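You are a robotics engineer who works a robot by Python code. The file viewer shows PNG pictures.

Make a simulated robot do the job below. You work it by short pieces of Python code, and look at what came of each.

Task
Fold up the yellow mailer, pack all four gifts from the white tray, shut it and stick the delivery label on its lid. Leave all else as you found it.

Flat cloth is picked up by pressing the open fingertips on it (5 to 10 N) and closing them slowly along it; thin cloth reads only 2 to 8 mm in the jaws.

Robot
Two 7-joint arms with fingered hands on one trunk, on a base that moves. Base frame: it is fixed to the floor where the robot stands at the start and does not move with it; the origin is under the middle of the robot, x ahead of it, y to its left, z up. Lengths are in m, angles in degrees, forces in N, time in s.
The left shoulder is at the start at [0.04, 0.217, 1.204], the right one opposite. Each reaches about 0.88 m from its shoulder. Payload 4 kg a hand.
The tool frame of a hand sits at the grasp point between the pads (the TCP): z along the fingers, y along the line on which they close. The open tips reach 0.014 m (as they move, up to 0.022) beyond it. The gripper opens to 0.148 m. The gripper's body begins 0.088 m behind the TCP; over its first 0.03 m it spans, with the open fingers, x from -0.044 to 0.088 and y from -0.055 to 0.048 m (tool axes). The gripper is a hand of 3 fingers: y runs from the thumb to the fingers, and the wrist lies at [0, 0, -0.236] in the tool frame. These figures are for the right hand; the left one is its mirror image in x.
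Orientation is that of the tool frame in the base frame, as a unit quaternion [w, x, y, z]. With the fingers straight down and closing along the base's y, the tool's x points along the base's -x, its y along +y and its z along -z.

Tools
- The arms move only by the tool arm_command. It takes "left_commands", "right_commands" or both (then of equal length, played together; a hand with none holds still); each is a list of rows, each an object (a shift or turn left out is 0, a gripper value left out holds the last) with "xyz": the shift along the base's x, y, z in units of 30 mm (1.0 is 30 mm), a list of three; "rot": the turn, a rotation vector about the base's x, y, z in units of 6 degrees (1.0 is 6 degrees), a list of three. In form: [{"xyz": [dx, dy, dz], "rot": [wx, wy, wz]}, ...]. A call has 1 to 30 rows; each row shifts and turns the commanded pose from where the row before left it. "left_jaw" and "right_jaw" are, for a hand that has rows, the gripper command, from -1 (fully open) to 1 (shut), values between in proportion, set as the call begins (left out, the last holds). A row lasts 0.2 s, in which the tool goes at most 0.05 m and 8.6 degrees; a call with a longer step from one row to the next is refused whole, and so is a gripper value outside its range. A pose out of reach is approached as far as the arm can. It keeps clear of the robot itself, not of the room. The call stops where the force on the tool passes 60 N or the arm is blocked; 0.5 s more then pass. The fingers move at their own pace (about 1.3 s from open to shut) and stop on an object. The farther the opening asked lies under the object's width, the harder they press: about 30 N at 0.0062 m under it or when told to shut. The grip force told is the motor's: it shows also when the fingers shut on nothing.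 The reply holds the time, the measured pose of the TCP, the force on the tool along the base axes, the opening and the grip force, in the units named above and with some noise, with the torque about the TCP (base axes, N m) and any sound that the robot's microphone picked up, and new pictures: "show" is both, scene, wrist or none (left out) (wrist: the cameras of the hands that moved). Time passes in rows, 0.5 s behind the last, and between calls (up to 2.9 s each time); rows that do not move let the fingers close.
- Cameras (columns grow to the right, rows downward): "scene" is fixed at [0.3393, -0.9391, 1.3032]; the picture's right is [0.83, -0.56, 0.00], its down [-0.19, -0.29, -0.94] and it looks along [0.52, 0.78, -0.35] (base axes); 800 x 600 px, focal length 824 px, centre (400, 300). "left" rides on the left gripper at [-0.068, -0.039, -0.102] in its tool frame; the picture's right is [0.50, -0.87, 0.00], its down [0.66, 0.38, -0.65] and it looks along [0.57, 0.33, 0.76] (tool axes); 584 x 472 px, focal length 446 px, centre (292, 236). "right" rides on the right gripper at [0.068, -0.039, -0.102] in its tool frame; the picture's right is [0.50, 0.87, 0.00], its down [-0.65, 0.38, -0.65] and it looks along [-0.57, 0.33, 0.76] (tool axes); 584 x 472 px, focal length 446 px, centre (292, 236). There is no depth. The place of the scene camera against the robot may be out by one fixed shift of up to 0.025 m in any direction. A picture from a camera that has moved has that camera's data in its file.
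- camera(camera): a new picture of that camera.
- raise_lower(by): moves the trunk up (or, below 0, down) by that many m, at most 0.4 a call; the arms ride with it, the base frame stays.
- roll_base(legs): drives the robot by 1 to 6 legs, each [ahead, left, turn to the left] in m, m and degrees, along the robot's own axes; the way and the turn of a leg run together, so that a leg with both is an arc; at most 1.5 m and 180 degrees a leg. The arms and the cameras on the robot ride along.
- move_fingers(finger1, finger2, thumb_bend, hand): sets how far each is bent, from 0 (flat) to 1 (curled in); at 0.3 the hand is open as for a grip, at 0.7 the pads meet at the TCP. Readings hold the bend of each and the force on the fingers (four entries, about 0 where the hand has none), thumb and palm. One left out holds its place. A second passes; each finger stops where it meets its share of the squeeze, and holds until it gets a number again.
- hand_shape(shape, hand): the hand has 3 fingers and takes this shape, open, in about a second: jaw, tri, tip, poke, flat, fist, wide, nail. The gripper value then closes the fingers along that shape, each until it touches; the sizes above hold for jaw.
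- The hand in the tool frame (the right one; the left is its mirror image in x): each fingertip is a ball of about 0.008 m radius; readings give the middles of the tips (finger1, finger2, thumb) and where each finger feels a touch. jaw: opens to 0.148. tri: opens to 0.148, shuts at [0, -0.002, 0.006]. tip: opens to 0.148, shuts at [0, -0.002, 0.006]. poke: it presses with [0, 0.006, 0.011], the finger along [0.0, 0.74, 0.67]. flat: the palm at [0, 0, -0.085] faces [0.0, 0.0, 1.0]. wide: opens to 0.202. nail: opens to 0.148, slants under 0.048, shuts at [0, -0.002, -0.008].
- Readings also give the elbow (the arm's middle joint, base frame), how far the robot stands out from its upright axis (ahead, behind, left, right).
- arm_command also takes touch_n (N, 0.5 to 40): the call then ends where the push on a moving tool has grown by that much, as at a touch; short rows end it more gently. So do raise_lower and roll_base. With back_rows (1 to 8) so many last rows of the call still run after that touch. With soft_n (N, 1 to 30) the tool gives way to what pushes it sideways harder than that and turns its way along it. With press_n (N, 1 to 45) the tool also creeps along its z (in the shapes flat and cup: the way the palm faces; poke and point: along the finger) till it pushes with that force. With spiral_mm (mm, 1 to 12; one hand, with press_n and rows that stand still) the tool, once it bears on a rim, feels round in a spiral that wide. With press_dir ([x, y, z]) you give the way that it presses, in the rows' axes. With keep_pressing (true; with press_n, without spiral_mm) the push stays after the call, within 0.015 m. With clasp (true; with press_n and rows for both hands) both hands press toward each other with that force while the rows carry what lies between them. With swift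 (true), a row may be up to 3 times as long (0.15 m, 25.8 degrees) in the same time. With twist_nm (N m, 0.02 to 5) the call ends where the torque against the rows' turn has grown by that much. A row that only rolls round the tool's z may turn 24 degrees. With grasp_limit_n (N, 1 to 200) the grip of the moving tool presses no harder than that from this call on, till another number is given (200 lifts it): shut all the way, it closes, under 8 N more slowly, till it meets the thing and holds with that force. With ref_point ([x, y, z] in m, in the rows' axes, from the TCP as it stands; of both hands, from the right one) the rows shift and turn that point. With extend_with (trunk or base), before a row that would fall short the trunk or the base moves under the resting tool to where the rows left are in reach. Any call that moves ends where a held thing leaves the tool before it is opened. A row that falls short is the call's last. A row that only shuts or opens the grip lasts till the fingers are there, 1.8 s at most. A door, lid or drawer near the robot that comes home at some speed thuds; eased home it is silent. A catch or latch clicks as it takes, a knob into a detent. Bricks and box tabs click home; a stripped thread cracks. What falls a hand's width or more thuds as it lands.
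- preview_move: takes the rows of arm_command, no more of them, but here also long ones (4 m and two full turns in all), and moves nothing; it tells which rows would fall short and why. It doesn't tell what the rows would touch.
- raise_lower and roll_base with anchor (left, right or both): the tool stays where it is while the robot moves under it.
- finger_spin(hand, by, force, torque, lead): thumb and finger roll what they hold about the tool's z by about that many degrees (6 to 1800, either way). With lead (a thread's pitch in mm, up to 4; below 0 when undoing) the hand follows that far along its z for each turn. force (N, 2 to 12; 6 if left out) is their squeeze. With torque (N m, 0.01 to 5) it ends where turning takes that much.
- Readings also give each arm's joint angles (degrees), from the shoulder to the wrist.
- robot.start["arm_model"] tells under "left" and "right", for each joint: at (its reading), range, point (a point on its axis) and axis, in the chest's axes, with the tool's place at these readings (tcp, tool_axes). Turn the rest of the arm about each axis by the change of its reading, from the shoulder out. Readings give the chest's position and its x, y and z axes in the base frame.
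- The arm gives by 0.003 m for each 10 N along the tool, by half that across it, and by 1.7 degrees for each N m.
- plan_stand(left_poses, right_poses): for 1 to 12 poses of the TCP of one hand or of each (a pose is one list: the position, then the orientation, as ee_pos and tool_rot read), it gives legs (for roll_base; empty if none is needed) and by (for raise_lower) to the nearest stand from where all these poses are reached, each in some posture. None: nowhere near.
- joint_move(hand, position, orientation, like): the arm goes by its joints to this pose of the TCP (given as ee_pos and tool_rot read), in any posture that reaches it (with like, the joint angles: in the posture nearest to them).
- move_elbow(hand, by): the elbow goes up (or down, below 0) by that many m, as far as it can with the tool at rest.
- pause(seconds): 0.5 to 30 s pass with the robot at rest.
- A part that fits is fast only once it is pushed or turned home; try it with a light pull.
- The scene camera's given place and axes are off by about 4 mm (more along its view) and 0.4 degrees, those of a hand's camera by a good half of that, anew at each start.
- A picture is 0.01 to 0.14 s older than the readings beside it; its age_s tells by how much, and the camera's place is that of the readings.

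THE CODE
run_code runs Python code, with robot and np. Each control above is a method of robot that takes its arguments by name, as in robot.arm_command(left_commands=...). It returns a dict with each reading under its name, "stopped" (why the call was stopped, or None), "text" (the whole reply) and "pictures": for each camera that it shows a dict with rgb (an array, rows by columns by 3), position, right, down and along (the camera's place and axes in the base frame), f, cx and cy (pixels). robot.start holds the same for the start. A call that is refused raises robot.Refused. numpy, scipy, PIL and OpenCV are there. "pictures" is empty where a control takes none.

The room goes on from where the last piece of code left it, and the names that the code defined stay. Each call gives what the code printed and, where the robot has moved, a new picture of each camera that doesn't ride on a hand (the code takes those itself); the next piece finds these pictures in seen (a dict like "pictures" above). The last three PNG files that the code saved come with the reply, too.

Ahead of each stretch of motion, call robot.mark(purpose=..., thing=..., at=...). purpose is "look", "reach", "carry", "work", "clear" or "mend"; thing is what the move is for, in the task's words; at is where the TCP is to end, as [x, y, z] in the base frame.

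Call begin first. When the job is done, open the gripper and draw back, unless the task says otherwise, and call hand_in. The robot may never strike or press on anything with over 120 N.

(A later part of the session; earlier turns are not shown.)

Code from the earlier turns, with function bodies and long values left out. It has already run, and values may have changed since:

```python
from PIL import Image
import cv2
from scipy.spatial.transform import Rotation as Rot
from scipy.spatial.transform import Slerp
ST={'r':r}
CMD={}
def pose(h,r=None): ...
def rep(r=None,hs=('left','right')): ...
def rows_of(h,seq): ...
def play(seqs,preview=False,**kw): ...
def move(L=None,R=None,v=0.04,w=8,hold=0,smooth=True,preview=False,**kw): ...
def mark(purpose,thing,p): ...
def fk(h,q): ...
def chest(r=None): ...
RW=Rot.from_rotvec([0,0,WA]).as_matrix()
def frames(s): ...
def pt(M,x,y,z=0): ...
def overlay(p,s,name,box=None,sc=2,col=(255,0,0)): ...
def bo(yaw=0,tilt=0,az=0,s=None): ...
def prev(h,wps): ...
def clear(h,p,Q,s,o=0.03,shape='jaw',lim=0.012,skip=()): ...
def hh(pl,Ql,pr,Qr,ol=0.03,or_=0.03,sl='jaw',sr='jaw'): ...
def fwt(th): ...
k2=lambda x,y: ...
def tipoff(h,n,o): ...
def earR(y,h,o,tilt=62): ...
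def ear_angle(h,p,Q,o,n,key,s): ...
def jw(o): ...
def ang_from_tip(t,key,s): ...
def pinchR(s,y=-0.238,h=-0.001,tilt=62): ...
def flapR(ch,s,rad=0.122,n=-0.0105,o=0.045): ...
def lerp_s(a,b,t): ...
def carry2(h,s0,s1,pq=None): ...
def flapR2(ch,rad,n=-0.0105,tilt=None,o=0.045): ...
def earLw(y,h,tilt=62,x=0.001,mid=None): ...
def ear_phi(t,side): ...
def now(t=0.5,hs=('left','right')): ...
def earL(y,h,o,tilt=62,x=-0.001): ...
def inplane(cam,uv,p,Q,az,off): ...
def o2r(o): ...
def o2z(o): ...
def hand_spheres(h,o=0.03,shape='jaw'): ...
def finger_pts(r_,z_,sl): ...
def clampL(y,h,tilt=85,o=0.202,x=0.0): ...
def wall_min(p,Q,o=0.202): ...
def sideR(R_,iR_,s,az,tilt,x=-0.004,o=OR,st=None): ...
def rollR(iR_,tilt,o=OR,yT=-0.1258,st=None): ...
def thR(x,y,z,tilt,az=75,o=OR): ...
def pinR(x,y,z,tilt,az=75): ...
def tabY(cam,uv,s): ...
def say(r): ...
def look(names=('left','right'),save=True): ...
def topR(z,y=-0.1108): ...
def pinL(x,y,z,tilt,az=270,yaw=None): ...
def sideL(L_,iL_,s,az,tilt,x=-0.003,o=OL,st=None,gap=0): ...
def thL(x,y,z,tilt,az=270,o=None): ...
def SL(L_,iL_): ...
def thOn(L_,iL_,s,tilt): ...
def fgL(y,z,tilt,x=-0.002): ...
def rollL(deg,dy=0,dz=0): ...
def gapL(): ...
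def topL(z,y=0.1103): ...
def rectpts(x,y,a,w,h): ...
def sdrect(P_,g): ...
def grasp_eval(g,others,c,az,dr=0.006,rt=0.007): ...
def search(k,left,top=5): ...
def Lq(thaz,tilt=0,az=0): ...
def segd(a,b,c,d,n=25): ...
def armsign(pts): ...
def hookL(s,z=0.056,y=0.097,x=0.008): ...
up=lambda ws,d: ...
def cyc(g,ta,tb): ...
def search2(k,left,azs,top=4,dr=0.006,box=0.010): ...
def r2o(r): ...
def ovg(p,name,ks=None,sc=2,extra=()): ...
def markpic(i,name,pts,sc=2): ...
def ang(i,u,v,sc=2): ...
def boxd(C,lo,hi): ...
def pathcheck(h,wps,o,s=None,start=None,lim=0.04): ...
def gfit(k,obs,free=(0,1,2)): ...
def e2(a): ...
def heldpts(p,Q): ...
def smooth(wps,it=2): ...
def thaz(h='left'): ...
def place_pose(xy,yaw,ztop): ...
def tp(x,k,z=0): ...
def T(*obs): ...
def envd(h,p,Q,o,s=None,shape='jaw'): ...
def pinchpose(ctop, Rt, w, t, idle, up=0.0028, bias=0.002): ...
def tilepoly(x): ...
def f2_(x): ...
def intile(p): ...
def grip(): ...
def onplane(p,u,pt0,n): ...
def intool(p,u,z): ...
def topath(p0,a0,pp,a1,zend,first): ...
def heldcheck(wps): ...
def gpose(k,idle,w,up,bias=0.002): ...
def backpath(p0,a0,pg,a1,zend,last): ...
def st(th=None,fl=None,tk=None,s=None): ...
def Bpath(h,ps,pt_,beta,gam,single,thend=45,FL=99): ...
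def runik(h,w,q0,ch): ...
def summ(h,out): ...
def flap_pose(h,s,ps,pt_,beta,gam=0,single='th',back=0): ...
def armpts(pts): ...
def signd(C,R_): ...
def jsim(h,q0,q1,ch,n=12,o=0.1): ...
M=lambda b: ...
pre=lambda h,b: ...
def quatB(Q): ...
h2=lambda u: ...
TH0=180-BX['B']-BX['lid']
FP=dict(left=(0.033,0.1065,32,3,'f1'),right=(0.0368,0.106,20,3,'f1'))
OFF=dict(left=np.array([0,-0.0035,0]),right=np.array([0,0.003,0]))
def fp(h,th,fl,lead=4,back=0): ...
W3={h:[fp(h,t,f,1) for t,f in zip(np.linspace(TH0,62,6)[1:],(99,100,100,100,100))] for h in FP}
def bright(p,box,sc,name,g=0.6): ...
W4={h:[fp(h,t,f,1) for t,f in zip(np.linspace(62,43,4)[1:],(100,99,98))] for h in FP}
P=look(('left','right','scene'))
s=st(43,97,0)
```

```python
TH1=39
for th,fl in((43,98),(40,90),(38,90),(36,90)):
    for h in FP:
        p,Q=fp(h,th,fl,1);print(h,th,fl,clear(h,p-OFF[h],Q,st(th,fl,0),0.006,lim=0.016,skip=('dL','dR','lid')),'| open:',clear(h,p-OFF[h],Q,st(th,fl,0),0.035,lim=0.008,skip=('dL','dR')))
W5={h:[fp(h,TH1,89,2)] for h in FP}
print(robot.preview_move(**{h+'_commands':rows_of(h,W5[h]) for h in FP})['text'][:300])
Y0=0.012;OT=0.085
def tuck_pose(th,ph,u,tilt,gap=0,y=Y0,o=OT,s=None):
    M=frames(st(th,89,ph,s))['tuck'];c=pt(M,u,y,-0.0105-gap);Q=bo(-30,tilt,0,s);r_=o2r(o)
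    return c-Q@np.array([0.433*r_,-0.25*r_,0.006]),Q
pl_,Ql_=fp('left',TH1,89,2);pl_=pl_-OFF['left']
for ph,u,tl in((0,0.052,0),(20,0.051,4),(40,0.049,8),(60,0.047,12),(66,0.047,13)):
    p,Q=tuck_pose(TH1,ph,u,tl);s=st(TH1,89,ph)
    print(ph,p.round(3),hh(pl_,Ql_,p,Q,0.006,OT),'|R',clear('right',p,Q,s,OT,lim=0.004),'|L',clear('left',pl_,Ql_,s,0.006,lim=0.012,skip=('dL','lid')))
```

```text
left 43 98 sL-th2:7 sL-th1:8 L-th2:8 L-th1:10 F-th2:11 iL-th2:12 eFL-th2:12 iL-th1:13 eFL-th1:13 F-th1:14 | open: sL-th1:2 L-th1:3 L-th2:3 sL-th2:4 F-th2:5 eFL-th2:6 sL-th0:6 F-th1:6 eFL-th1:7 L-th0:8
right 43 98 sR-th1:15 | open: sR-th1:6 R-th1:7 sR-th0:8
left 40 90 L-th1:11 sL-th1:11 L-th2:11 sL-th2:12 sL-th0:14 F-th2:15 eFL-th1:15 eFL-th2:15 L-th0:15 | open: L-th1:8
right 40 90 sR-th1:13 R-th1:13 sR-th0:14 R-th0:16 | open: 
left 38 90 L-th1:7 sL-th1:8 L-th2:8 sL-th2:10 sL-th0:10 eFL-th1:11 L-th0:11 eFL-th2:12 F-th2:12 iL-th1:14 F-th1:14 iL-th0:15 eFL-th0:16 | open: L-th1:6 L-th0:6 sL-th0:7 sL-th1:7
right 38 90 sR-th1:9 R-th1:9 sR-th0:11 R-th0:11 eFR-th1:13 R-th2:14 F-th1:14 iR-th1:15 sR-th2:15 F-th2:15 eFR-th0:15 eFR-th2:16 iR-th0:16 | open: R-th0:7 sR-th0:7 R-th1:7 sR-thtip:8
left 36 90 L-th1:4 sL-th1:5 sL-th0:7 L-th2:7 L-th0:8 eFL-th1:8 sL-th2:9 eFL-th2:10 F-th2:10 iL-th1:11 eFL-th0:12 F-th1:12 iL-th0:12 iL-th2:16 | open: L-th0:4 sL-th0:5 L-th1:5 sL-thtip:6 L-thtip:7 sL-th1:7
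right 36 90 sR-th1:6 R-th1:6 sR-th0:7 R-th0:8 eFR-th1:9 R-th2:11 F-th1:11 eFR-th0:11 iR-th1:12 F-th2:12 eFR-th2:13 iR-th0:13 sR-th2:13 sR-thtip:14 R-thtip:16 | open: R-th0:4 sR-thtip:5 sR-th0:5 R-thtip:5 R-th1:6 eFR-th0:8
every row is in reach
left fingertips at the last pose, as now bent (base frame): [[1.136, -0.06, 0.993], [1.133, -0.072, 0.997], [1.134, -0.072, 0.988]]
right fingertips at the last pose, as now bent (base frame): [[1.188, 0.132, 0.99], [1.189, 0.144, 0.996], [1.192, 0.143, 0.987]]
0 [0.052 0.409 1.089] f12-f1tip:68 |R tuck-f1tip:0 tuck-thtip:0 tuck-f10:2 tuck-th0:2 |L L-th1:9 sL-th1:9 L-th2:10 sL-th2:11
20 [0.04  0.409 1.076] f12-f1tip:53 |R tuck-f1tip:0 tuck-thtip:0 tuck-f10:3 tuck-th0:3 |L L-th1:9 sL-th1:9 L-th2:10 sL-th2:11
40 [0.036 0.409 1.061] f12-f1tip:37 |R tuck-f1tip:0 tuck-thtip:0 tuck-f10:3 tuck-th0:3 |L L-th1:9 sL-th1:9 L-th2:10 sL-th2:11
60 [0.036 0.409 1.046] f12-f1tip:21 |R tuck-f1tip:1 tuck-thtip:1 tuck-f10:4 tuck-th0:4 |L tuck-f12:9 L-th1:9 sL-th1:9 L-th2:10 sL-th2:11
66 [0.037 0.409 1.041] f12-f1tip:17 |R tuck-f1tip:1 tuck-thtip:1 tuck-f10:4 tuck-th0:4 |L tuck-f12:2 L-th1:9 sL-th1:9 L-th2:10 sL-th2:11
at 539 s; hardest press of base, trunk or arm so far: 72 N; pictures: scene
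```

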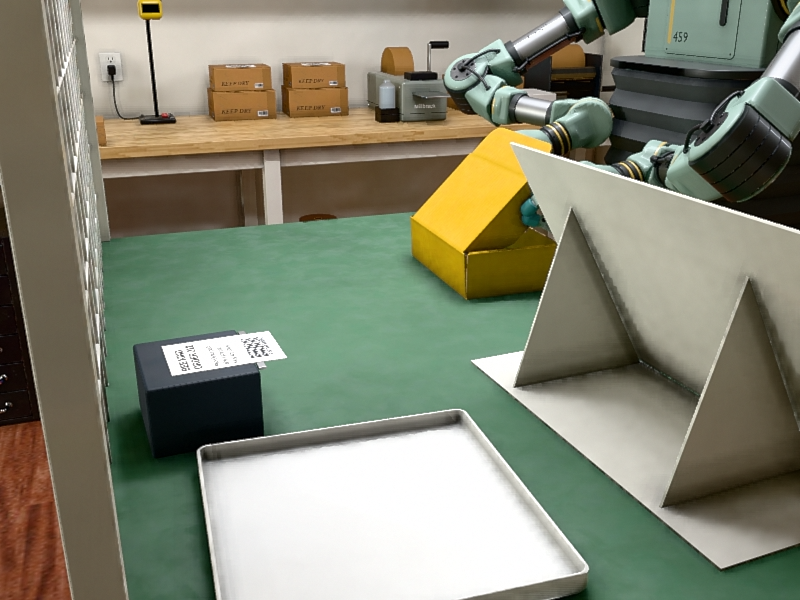

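```python
move(L=[fp('left',41,97,1),W5['left'][0]],R=[fp('right',41,97,1),W5['right'][0]],w=4);rep()
P=look(('left','right','scene'));s=st(TH1,89,0)
overlay(P['left'],s,'ov.png');overlay(P['right'],s,'ov2.png');bright(P['scene'],(400,110,620,310),5,'c2.png',0.7)
def between(Qa,Qb,t): return Slerp([0,1],Rot.from_matrix([Qa,Qb]))(t).as_matrix()
def chaikin(h,wps,it=2):
    # smooth a pose polyline that starts at the commanded pose
    A=[CMD[h]]+list(wps)
    for _ in range(it):
        B=[A[0]]
        for i,(a,b) in enumerate(zip(A,A[1:])):
            for t in(0.25,0.75):
                if (i==0 and t==0.25) or (i==len(A)-2 and t==0.75): continue
                B.append((np.array(a[0])*(1-t)+np.array(b[0])*t,between(a[1],b[1],t)))
        A=B+[A[-1]]
    return A[1:]
p0,Q0=CMD['right'];pt0,Qt0=tuck_pose(TH1,0,0.052,0,gap=0.02)
wR=chaikin('right',[(p0-Q0[:,2]*0.045+[0,-0.002,0.004],between(Q0,Qt0,0.08)),((-0.04,0.295,1.04),between(Q0,Qt0,0.4)),((-0.04,0.33,1.11),between(Q0,Qt0,0.75)),((0.015,0.39,1.125),Qt0),(pt0,Qt0)])
for p,Q in wR[::2]: print(p.round(3),clear('right',p,Q,s,0.04,lim=0.015),hh(*pose('left'),p,Q,0.006,0.04))
prev('right',wR)
```

```text
L p [0.0628 0.5064 0.994 ] z [ 0.99 -0.04 -0.12] y [ 0.08 -0.49  0.87] F [-0.1  2.4 -1.3] M [0.03 0.03 0.06] open 0.0005 grip 30.2 wide [0.69, 0.71, 0.71] ff [27.4, 0.0, 0.1, 0.0, 0.0, 0.0]
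   tips [[0.068, 0.4969, 0.992], [0.069, 0.5099, 0.9974], [0.0671, 0.5087, 0.9881]] elbow [-0.085  0.763  1.125] q [58.2, 25.9, -124.9, 124.8, 12.4, -138.9, 134.1]
R p [0.0609 0.2872 0.9928] z [ 0.95  0.05 -0.32] y [0.26 0.48 0.84] F [ 1.1 -1.7  2.6] M [ 0.   -0.02 -0.06] open 0.0032 grip 30.7 wide [0.7, 0.71, 0.7] ff [27.5, 0.0, 0.1, 0.0, 0.0, 0.0]
   tips [[0.0655, 0.2975, 0.9914], [0.0662, 0.284, 0.9962], [0.0635, 0.2847, 0.9876]] elbow [-0.056  0.033  1.136] q [58.9, 30.2, -119.4, 133.7, 29.1, -143.4, 136.8]
t | 540.2 | chest | [-0.383  0.392  1.319] | left_touch: [[-0.0054, 0.0024, 0.0058], -, -] | right_touch: [[0.005, 0.0031, 0.0047], -, -] | left joints allow a turn about the tool's z of: [340.0, -150.0] | right joints allow a turn about the tool's z of: [160.0, -350.0] | hardest press of base, trunk or arm so far: 72 N
[0.037 0.287 1.003] dR-f2tip:9 dR-thtip:11 dR-f20:11 dR-th0:14 f12-f12:111
[0.01  0.287 1.015]  palm-f12:112
[-0.018  0.291  1.029]  palm-f11:114
[-0.036  0.301  1.051]  palm-f11:114
[-0.04   0.317  1.084]  palm-f11:116
[-0.03   0.339  1.108]  palm-f11:117
[-0.006  0.368  1.119]  palm-f1tip:109
[0.021 0.39  1.12 ]  palm-f1tip:105
[0.065 0.409 1.104]  f12-f1tip:90
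right hand would fall short: row 3, 4, 5, 6, 7, 8, 9, 10, 11 (row 3: joint 4 at its end (1 is at the shoulder); short by 0.012 m and 3.0 degrees; another posture of the arm reaches the last pose; with extend_with the robot looks for a place from which the rows are in reach)
right fingertips at the last pose, as now bent (base frame): [[1.164, 0.015, 1.099], [1.155, 0.026, 1.1], [1.164, 0.029, 1.1]]
at 540 s; hardest press of base, trunk or arm so far: 72 N; pictures: scene, ov.png, ov2.png, c2.png
```

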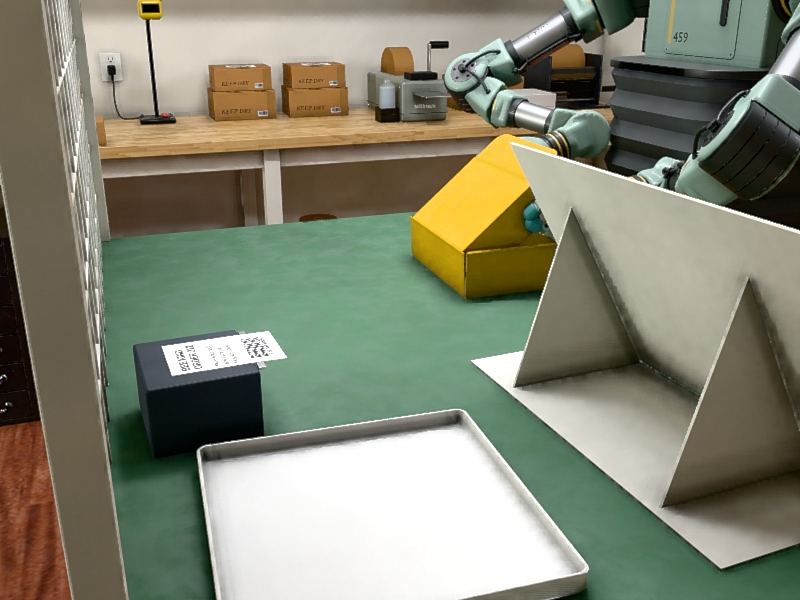

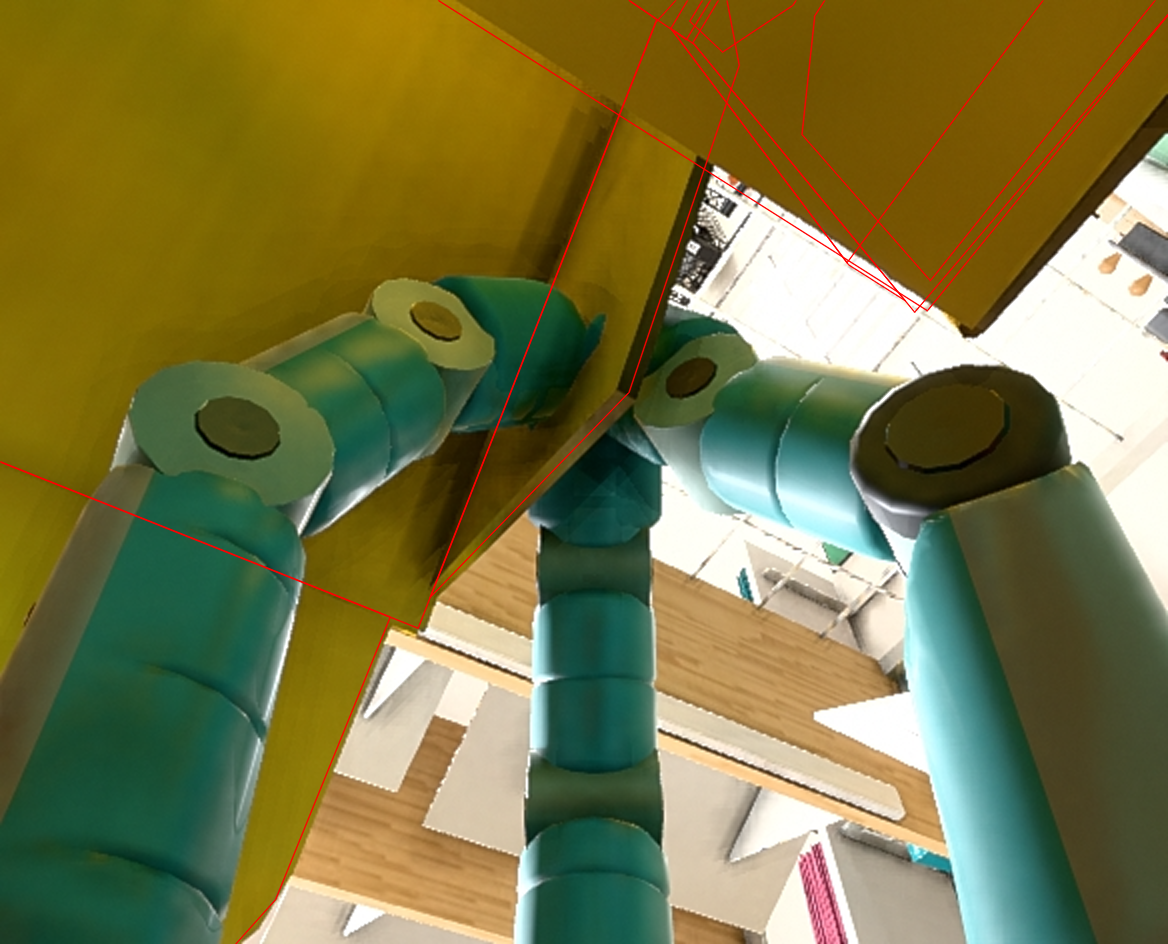

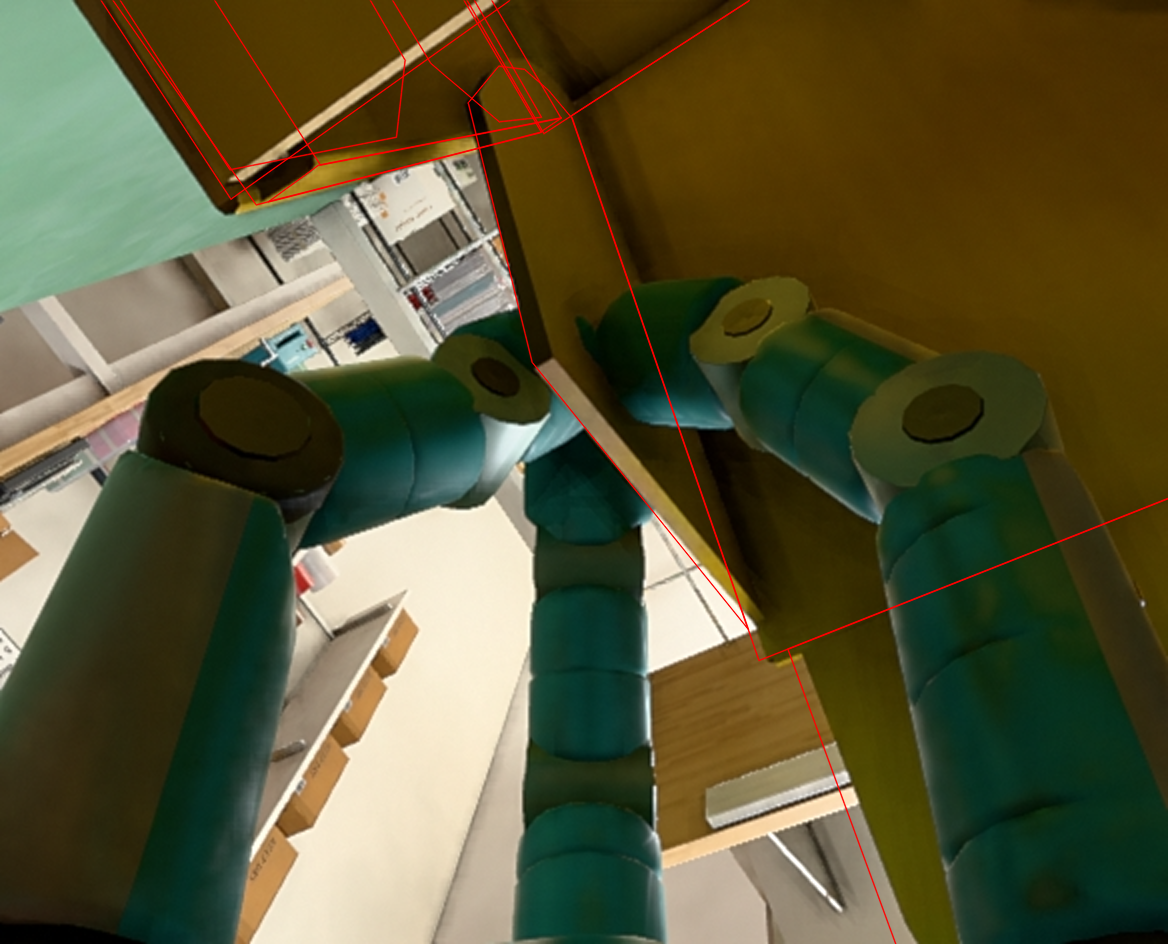

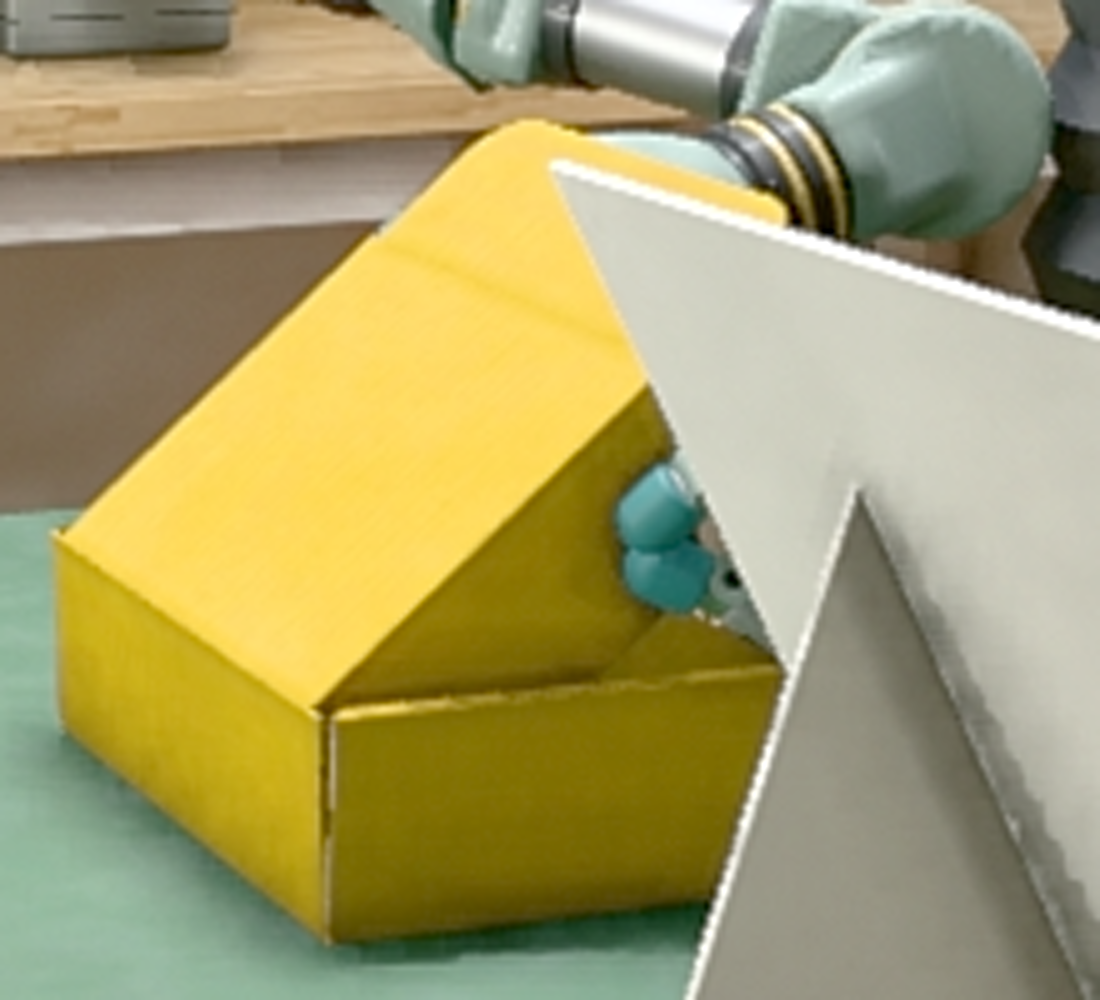

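```python
wR=chaikin('right',[(p0-Q0[:,2]*0.04+[0,-0.003,0.004],between(Q0,Qt0,0.12)),((0.022,0.235,1.025),between(Q0,Qt0,0.45)),((0.035,0.228,1.115),between(Q0,Qt0,0.85)),((0.055,0.34,1.135),Qt0),(pt0,Qt0)])
for p,Q in wR: print(p.round(3),clear('right',p,Q,s,0.04,lim=0.018))
prev('right',wR)
# the rest of the right hand's work
Cw=[tuck_pose(th,ph,u,tl) for th,ph,u,tl in((39,0,0.052,0),(39,30,0.05,6),(39,60,0.047,12),(33,80,0.044,17),(29,108,0.04,22),(22,104,0.04,22))]
prev('right',wR+Cw)
```

```text
[0.04  0.286 1.002] dR-f2tip:8 dR-f20:10 dR-thtip:10 dR-th0:14 lid-f20:18 R-th1:18 lid-f2tip:18 sR-th0:18
[0.03  0.282 1.007] dR-f2tip:15 dR-f20:17
[0.025 0.275 1.011] 
[0.023 0.266 1.015] 
[0.022 0.253 1.019] 
[0.023 0.244 1.028] 
[0.024 0.237 1.041] 
[0.027 0.232 1.059] 
[0.03  0.231 1.081] 
[0.034 0.236 1.099] 
[0.038 0.249 1.113] 
[0.042 0.27  1.122] 
[0.048 0.298 1.128] 
[0.052 0.323 1.129] 
[0.056 0.346 1.128] 
[0.059 0.37  1.121] 
[0.065 0.409 1.104] 
right hand would fall short: row 3, 4, 5, 6, 7, 8, 9, 10, 11 (row 3: joint 4 at its end (1 is at the shoulder); short by 0.009 m and 4.0 degrees; another posture of the arm reaches the last pose; with extend_with the robot looks for a place from which the rows are in reach)
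right fingertips at the last pose, as now bent (base frame): [[1.164, 0.015, 1.098], [1.155, 0.026, 1.099], [1.164, 0.029, 1.099]]
right hand would fall short: row 3, 4, 5, 6, 7, 8, 9, 10, 11 (row 3: joint 4 at its end (1 is at the shoulder); short by 0.009 m and 4.0 degrees; another posture of the arm reaches the last pose; with extend_with the robot looks for a place from which the rows are in reach)
right fingertips at the last pose, as now bent (base frame): [[1.181, 0.011, 0.975], [1.174, 0.022, 0.98], [1.182, 0.024, 0.977]]
at 540 s; hardest press of base, trunk or arm so far: 72 N; pictures: scene
```

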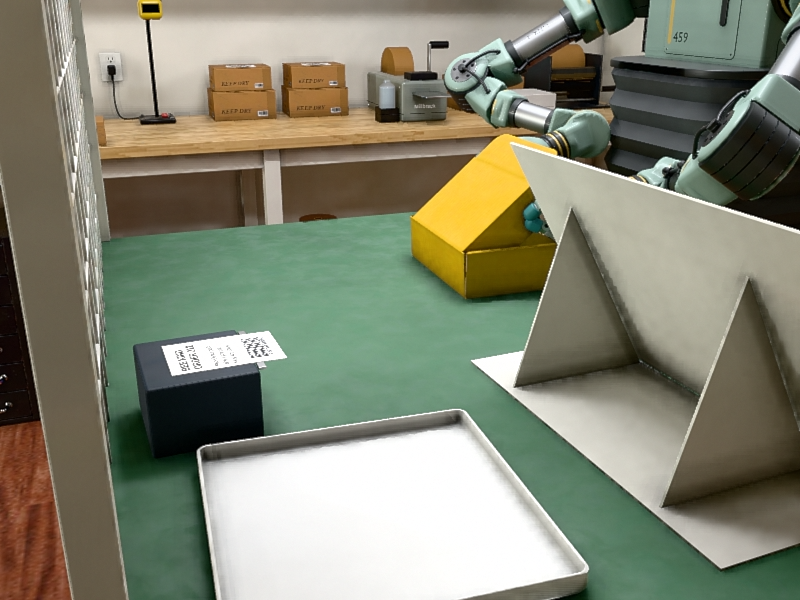

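```python
sh={h:chest()[0]+chest()[1]@np.array([0.035,0.217*(1 if h=='left' else -1),0]) for h in FP}
wd=lambda h,p,Q:np.linalg.norm(p-Q[:,2]*0.236-sh[h])
a,B,pts=fk('right',[60,30,-100,143,0,0,0]);print('min dist',np.linalg.norm(pts[5]-pts[1]),wd('right',p0,Q0))
wR=chaikin('right',[(p0-Q0[:,2]*0.036+[0,-0.002,0.0],Q0),((0.028,0.222,1.005),between(Q0,Qt0,0.1)),((0.075,0.205,1.04),between(Q0,Qt0,0.5)),((0.085,0.235,1.115),between(Q0,Qt0,0.9)),((0.075,0.35,1.125),Qt0),(pt0,Qt0)])
for p,Q in wR: print(p.round(3),round(wd('right',p,Q),3),clear('right',p,Q,s,0.04,lim=0.018))
prev('right',wR+Cw)
```

```text
min dist 0.2738325763923173 0.32110767316339694
[0.042 0.287 0.999] 0.305 dR-f2tip:8 dR-thtip:9 dR-f20:10 dR-th0:12 R-th1:12 sR-th1:13 R-th0:13 sR-th0:13 sR-thtip:15 F-th1:15 eFR-th1:15 R-thtip:16 F-th0:17 eFR-th0:17 dR-f1tip:18
[0.033 0.282 1.002] 0.296 dR-f2tip:16 dR-thtip:16 dR-f1tip:17
[0.029 0.274 1.004] 0.288 dR-f1tip:14 dR-f10:17
[0.027 0.262 1.004] 0.279 dR-f1tip:12 dR-f10:15
[0.028 0.246 1.005] 0.271 dR-f1tip:16 dR-f10:18
[0.031 0.233 1.007] 0.263 
[0.037 0.223 1.012] 0.255 
[0.046 0.216 1.018] 0.252 
[0.057 0.211 1.027] 0.26 
[0.067 0.21  1.038] 0.275 
[0.074 0.212 1.052] 0.295 
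[0.079 0.216 1.068] 0.321 
[0.081 0.224 1.087] 0.349 
[0.082 0.237 1.102] 0.375 
[0.082 0.255 1.112] 0.396 
[0.081 0.278 1.119] 0.413 
[0.079 0.307 1.121] 0.426 
[0.076 0.332 1.122] 0.438 
[0.074 0.354 1.12 ] 0.447 
[0.07  0.376 1.116] 0.455 
[0.065 0.409 1.104] 0.464 
right hand would fall short: row 6, 7, 8, 9, 10, 11, 12, 13, 14, 15, 16, 25, 26, 27 (row 6: joint 4 at its end (1 is at the shoulder); short by 0.008 m and 2.0 degrees; another posture of the arm reaches the last pose; with extend_with the robot looks for a place from which the rows are in reach)
right fingertips at the last pose, as now bent (base frame): [[1.182, 0.011, 0.975], [1.174, 0.022, 0.98], [1.183, 0.024, 0.977]]
at 540 s; hardest press of base, trunk or arm so far: 72 N; pictures: scene
```

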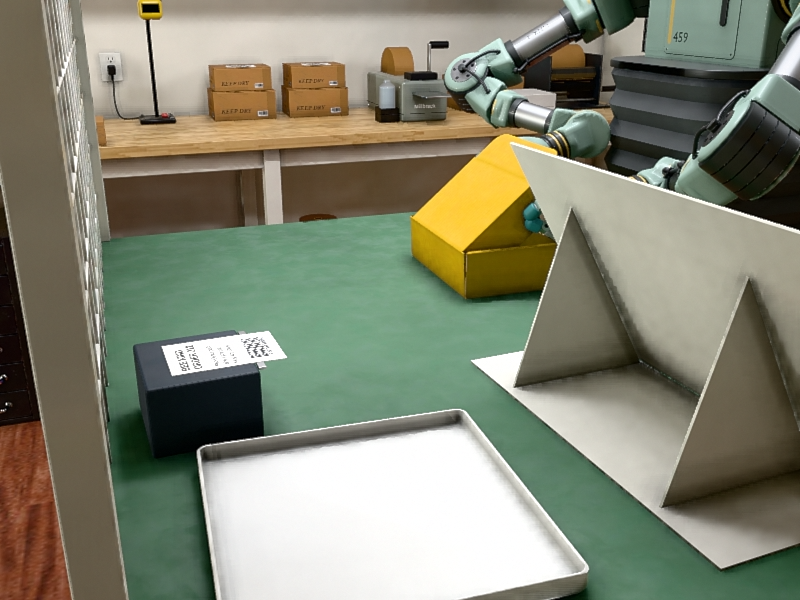

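```python
wR=chaikin('right',[(p0-Q0[:,2]*0.038+[0,-0.002,-0.001],Q0),((0.03,0.22,0.995),Q0),((0.095,0.2,1.015),between(Q0,Qt0,0.25)),((0.10,0.225,1.10),between(Q0,Qt0,0.75)),((0.08,0.33,1.13),Qt0),(pt0,Qt0)])
for p,Q in wR: print(p.round(3),round(wd('right',p,Q),3),clear('right',p,Q,s,0.04,lim=0.018))
prev('right',wR+Cw[:3]);prev('right',wR+Cw)
```

```text
[0.041 0.287 0.999] 0.305 dR-f2tip:8 dR-thtip:9 dR-f20:11 dR-th0:12 R-th1:12 sR-th1:13 R-th0:13 sR-th0:13 sR-thtip:14 F-th1:15 eFR-th1:15 R-thtip:15 F-th0:16 eFR-th0:16
[0.032 0.282 1.001] 0.297 dR-f2tip:17 dR-thtip:17 dR-f1tip:17
[0.028 0.273 1.001] 0.292 dR-f1tip:14 dR-f10:17
[0.027 0.261 1.   ] 0.289 dR-f1tip:11 dR-f10:14
[0.028 0.244 0.998] 0.288 dR-f1tip:15 dR-f10:15
[0.033 0.231 0.998] 0.285 
[0.042 0.22  0.999] 0.282 
[0.054 0.213 1.002] 0.28 
[0.071 0.208 1.008] 0.281 
[0.083 0.205 1.017] 0.283 
[0.092 0.206 1.03 ] 0.287 
[0.097 0.209 1.047] 0.298 
[0.098 0.216 1.068] 0.319 
[0.098 0.227 1.086] 0.345 
[0.096 0.243 1.1  ] 0.37 
[0.092 0.264 1.111] 0.393 
[0.088 0.291 1.119] 0.413 
[0.083 0.315 1.123] 0.43 
[0.078 0.338 1.123] 0.443 
[0.073 0.364 1.119] 0.452 
[0.065 0.409 1.104] 0.464 
every row is in reach
right fingertips at the last pose, as now bent (base frame): [[1.19, 0.008, 1.039], [1.182, 0.02, 1.043], [1.191, 0.022, 1.041]]
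every row is in reach
right fingertips at the last pose, as now bent (base frame): [[1.181, 0.011, 0.975], [1.174, 0.022, 0.98], [1.182, 0.024, 0.977]]
at 540 s; hardest press of base, trunk or arm so far: 72 N; pictures: scene
```

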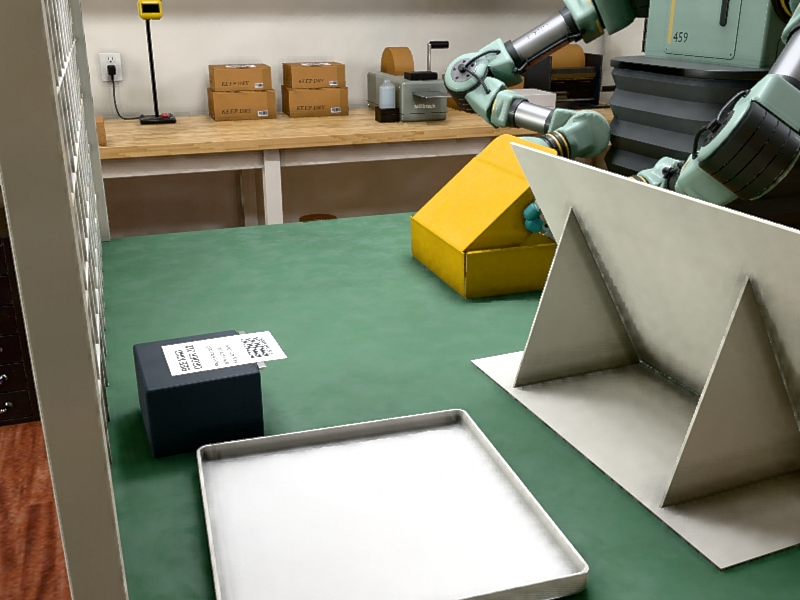

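```python
mark('clear','right dust flap of the mailer',CMD['right'][0])
play({'right':[CMD['right']]},right_jaw=jw(0.04));rep()
P=look(('left','right','scene'));overlay(P['right'],s,'ov2.png')
```

```text
L p [0.0635 0.507  0.9947] z [ 0.99 -0.05 -0.12] y [ 0.08 -0.49  0.87] F [0.1 0.8 1.4] M [0.   0.02 0.01] open 0.0005 grip 30.4 wide [0.69, 0.71, 0.71] ff [28.6, 0.1, 0.0, 0.1, 0.0, 0.0]
   tips [[0.0699, 0.498, 0.9942], [0.0698, 0.5105, 0.9981], [0.0679, 0.5093, 0.9888]] elbow [-0.086  0.76   1.126] q [58.3, 25.9, -124.9, 124.9, 12.4, -138.9, 134.0]
R p [0.061  0.2894 0.9923] z [ 0.95  0.05 -0.32] y [0.26 0.48 0.84] F [-0.5 -0.3  0.3] M [0.02 0.04 0.  ] open 0.0407 grip 0.0 wide [0.59, 0.59, 0.59] ff [0.0, 0.1, 0.0, 0.1, 0.0, 0.1]
   tips [[0.0657, 0.3182, 0.9911], [0.0754, 0.275, 1.0127], [0.0596, 0.2757, 0.9669]] elbow [-0.051  0.029  1.139] q [58.8, 30.0, -119.6, 133.6, 29.1, -143.4, 136.5]
t | 541.2 | chest | [-0.383  0.392  1.319] | left_mean force: [-0.41, -1.29, -0.04] | left_touch: [[-0.0045, 0.0024, 0.006], -, -] | right_mean force: [0.16, 1.22, 1.33] | right joints allow a turn about the tool's z of: [160.0, -350.0] | hardest press of base, trunk or arm so far: 72 N
at 541 s; hardest press of base, trunk or arm so far: 72 N; pictures: scene, right.png, scene.png, ov2.png
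```

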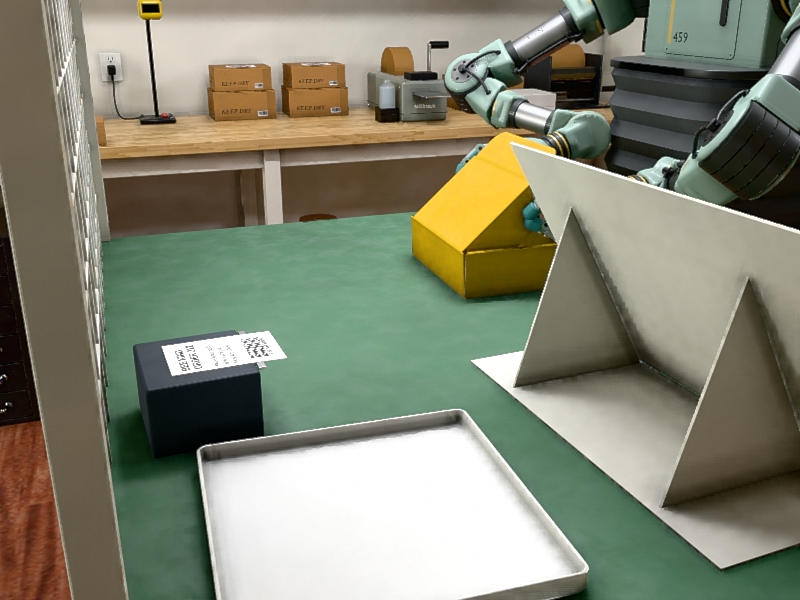

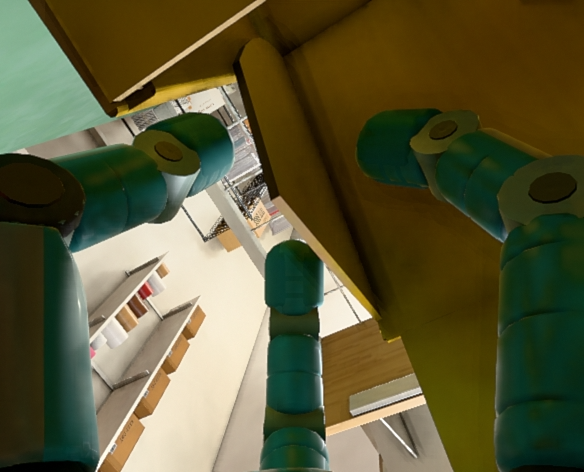

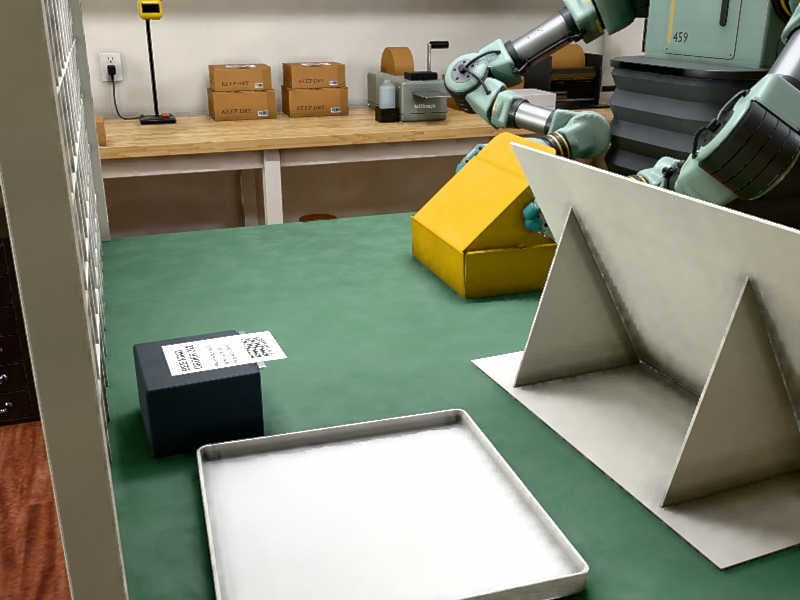

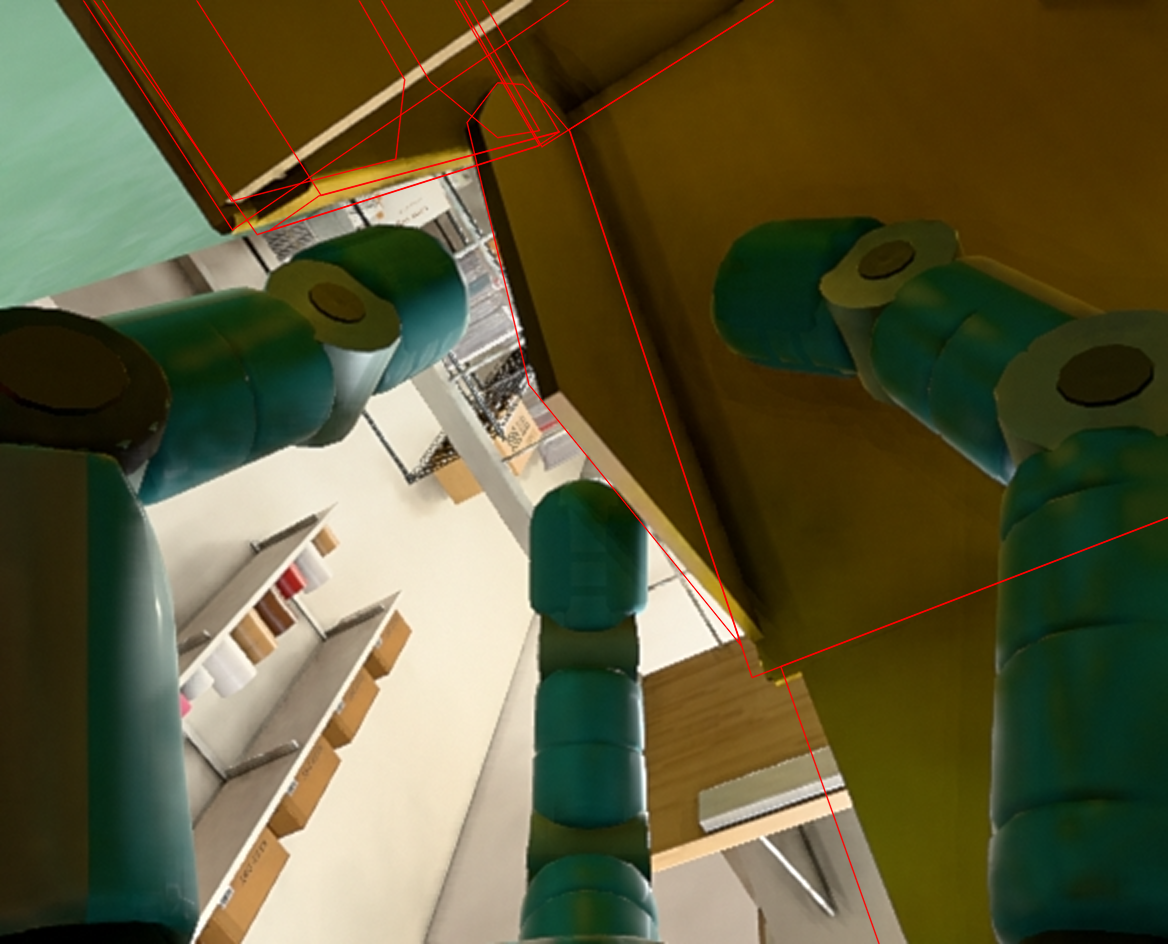

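```python
mark('reach','tuck flap of the mailer',pt0)
move(R=wR,v=0.03,w=7.5,hold=1);rep()
P=look(('left','right','scene'));overlay(P['right'],s,'ov2.png');overlay(P['left'],s,'ov.png')
```

```text
L p [0.0631 0.5071 0.9943] z [ 0.99 -0.05 -0.12] y [ 0.08 -0.49  0.87] F [-0.5 -0.4  2.1] M [ 0.02  0.01 -0.03] open 0.0006 grip 30.4 wide [0.69, 0.71, 0.71] ff [29.9, 0.0, 0.0, 0.0, 0.0, 0.0]
   tips [[0.0684, 0.4972, 0.9924], [0.069, 0.5092, 0.9976], [0.0674, 0.5094, 0.9884]] elbow [-0.084  0.761  1.127] q [58.2, 25.8, -125.1, 124.7, 12.5, -139.1, 134.3]
R p [0.0658 0.4057 1.1029] z [ 0.01 -0.   -1.  ] y [0.5  0.86 0.  ] F [-0.1  0.3 -0.1] M [0.04 0.   0.  ] open 0.0398 grip 0.1 wide [0.59, 0.59, 0.59] ff [0.0, 0.1, 0.0, 0.0, 0.0, 0.0]
   tips [[0.0516, 0.4301, 1.0964], [0.0939, 0.4054, 1.0967], [0.0519, 0.3811, 1.0966]] elbow [0.002 0.16  1.457] q [114.6, 9.7, -119.3, 102.0, 131.0, -73.4, 44.5]
t | 546.1 | chest | [-0.381  0.392  1.32 ] | left_touch: [[-0.0048, 0.0018, 0.0057], -, -] | right joints allow a turn about the tool's z of: [160.0, -270.0] | hardest press of base, trunk or arm so far: 72 N
at 546 s; hardest press of base, trunk or arm so far: 72 N; pictures: scene, scene.png, ov2.png, ov.png
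```

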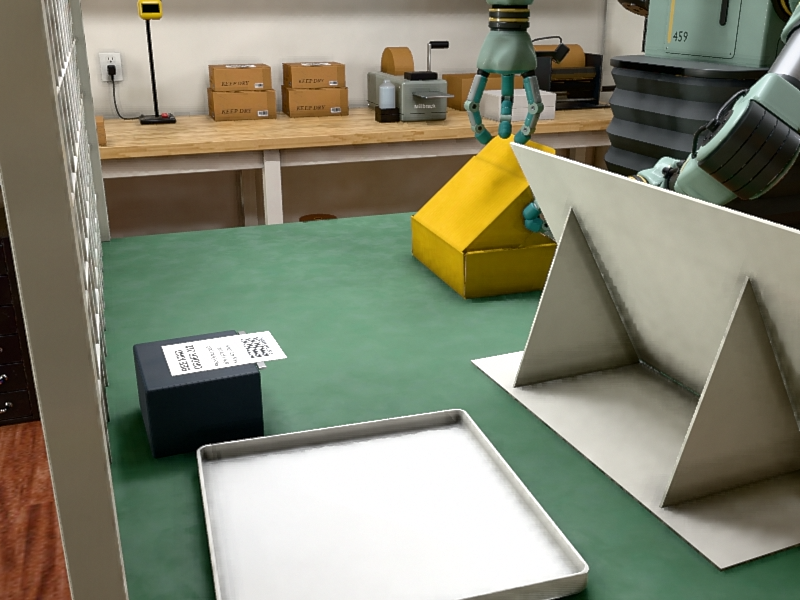

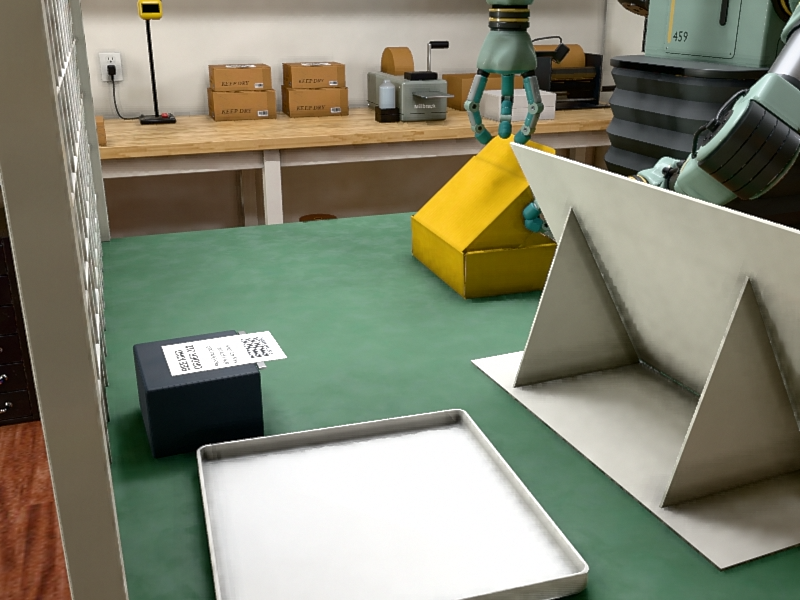

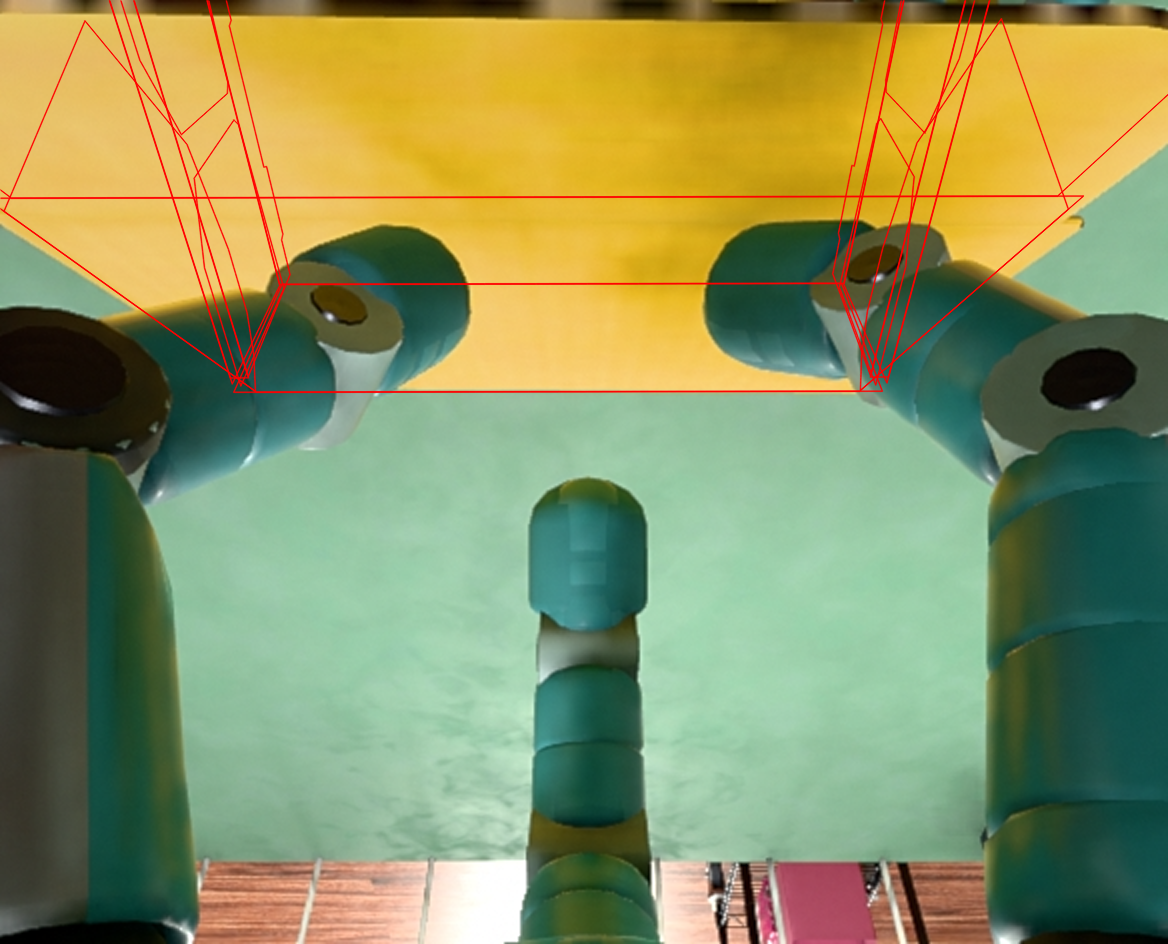

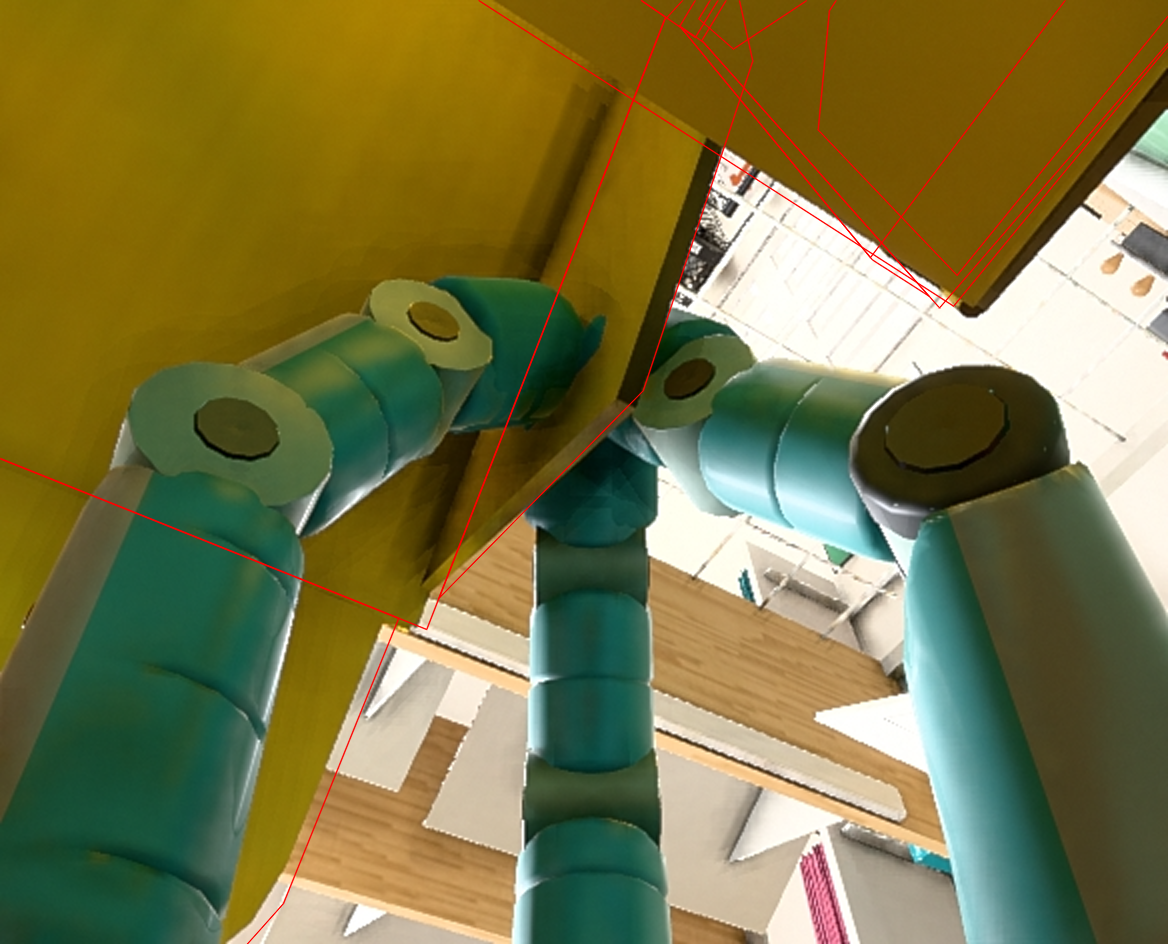

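```python
PF=P;pr=P['right']
for th in(39,40,41):
    M=frames(st(th,89,0))['lid'];Mi=np.linalg.inv(M)
    print(th,[pt(Mi,*onplane(pr,u,pt(M,0,0,-0.002),M[:3,2])).round(4) for u in((292,109),(541,110),(292,10.5),(292,196.5))])
overlay(P['scene'],st(40,89,0),'ov3.png',(400,110,620,310),5)
```

```text
39 [array([ 0.1383,  0.0098, -0.002 ]), array([ 0.137 ,  0.1093, -0.002 ]), array([ 0.1966,  0.01  , -0.002 ]), array([ 0.0044,  0.0096, -0.002 ])]
40 [array([ 0.1435,  0.0099, -0.002 ]), array([ 0.1422,  0.1062, -0.002 ]), array([ 0.2014,  0.01  , -0.002 ]), array([ 0.0047,  0.0096, -0.002 ])]
41 [array([ 0.1492,  0.0099, -0.002 ]), array([ 0.1479,  0.1029, -0.002 ]), array([ 0.2065,  0.01  , -0.002 ]), array([ 0.0051,  0.0096, -0.002 ])]
at 546 s; hardest press of base, trunk or arm so far: 72 N; pictures: ov3.png
```

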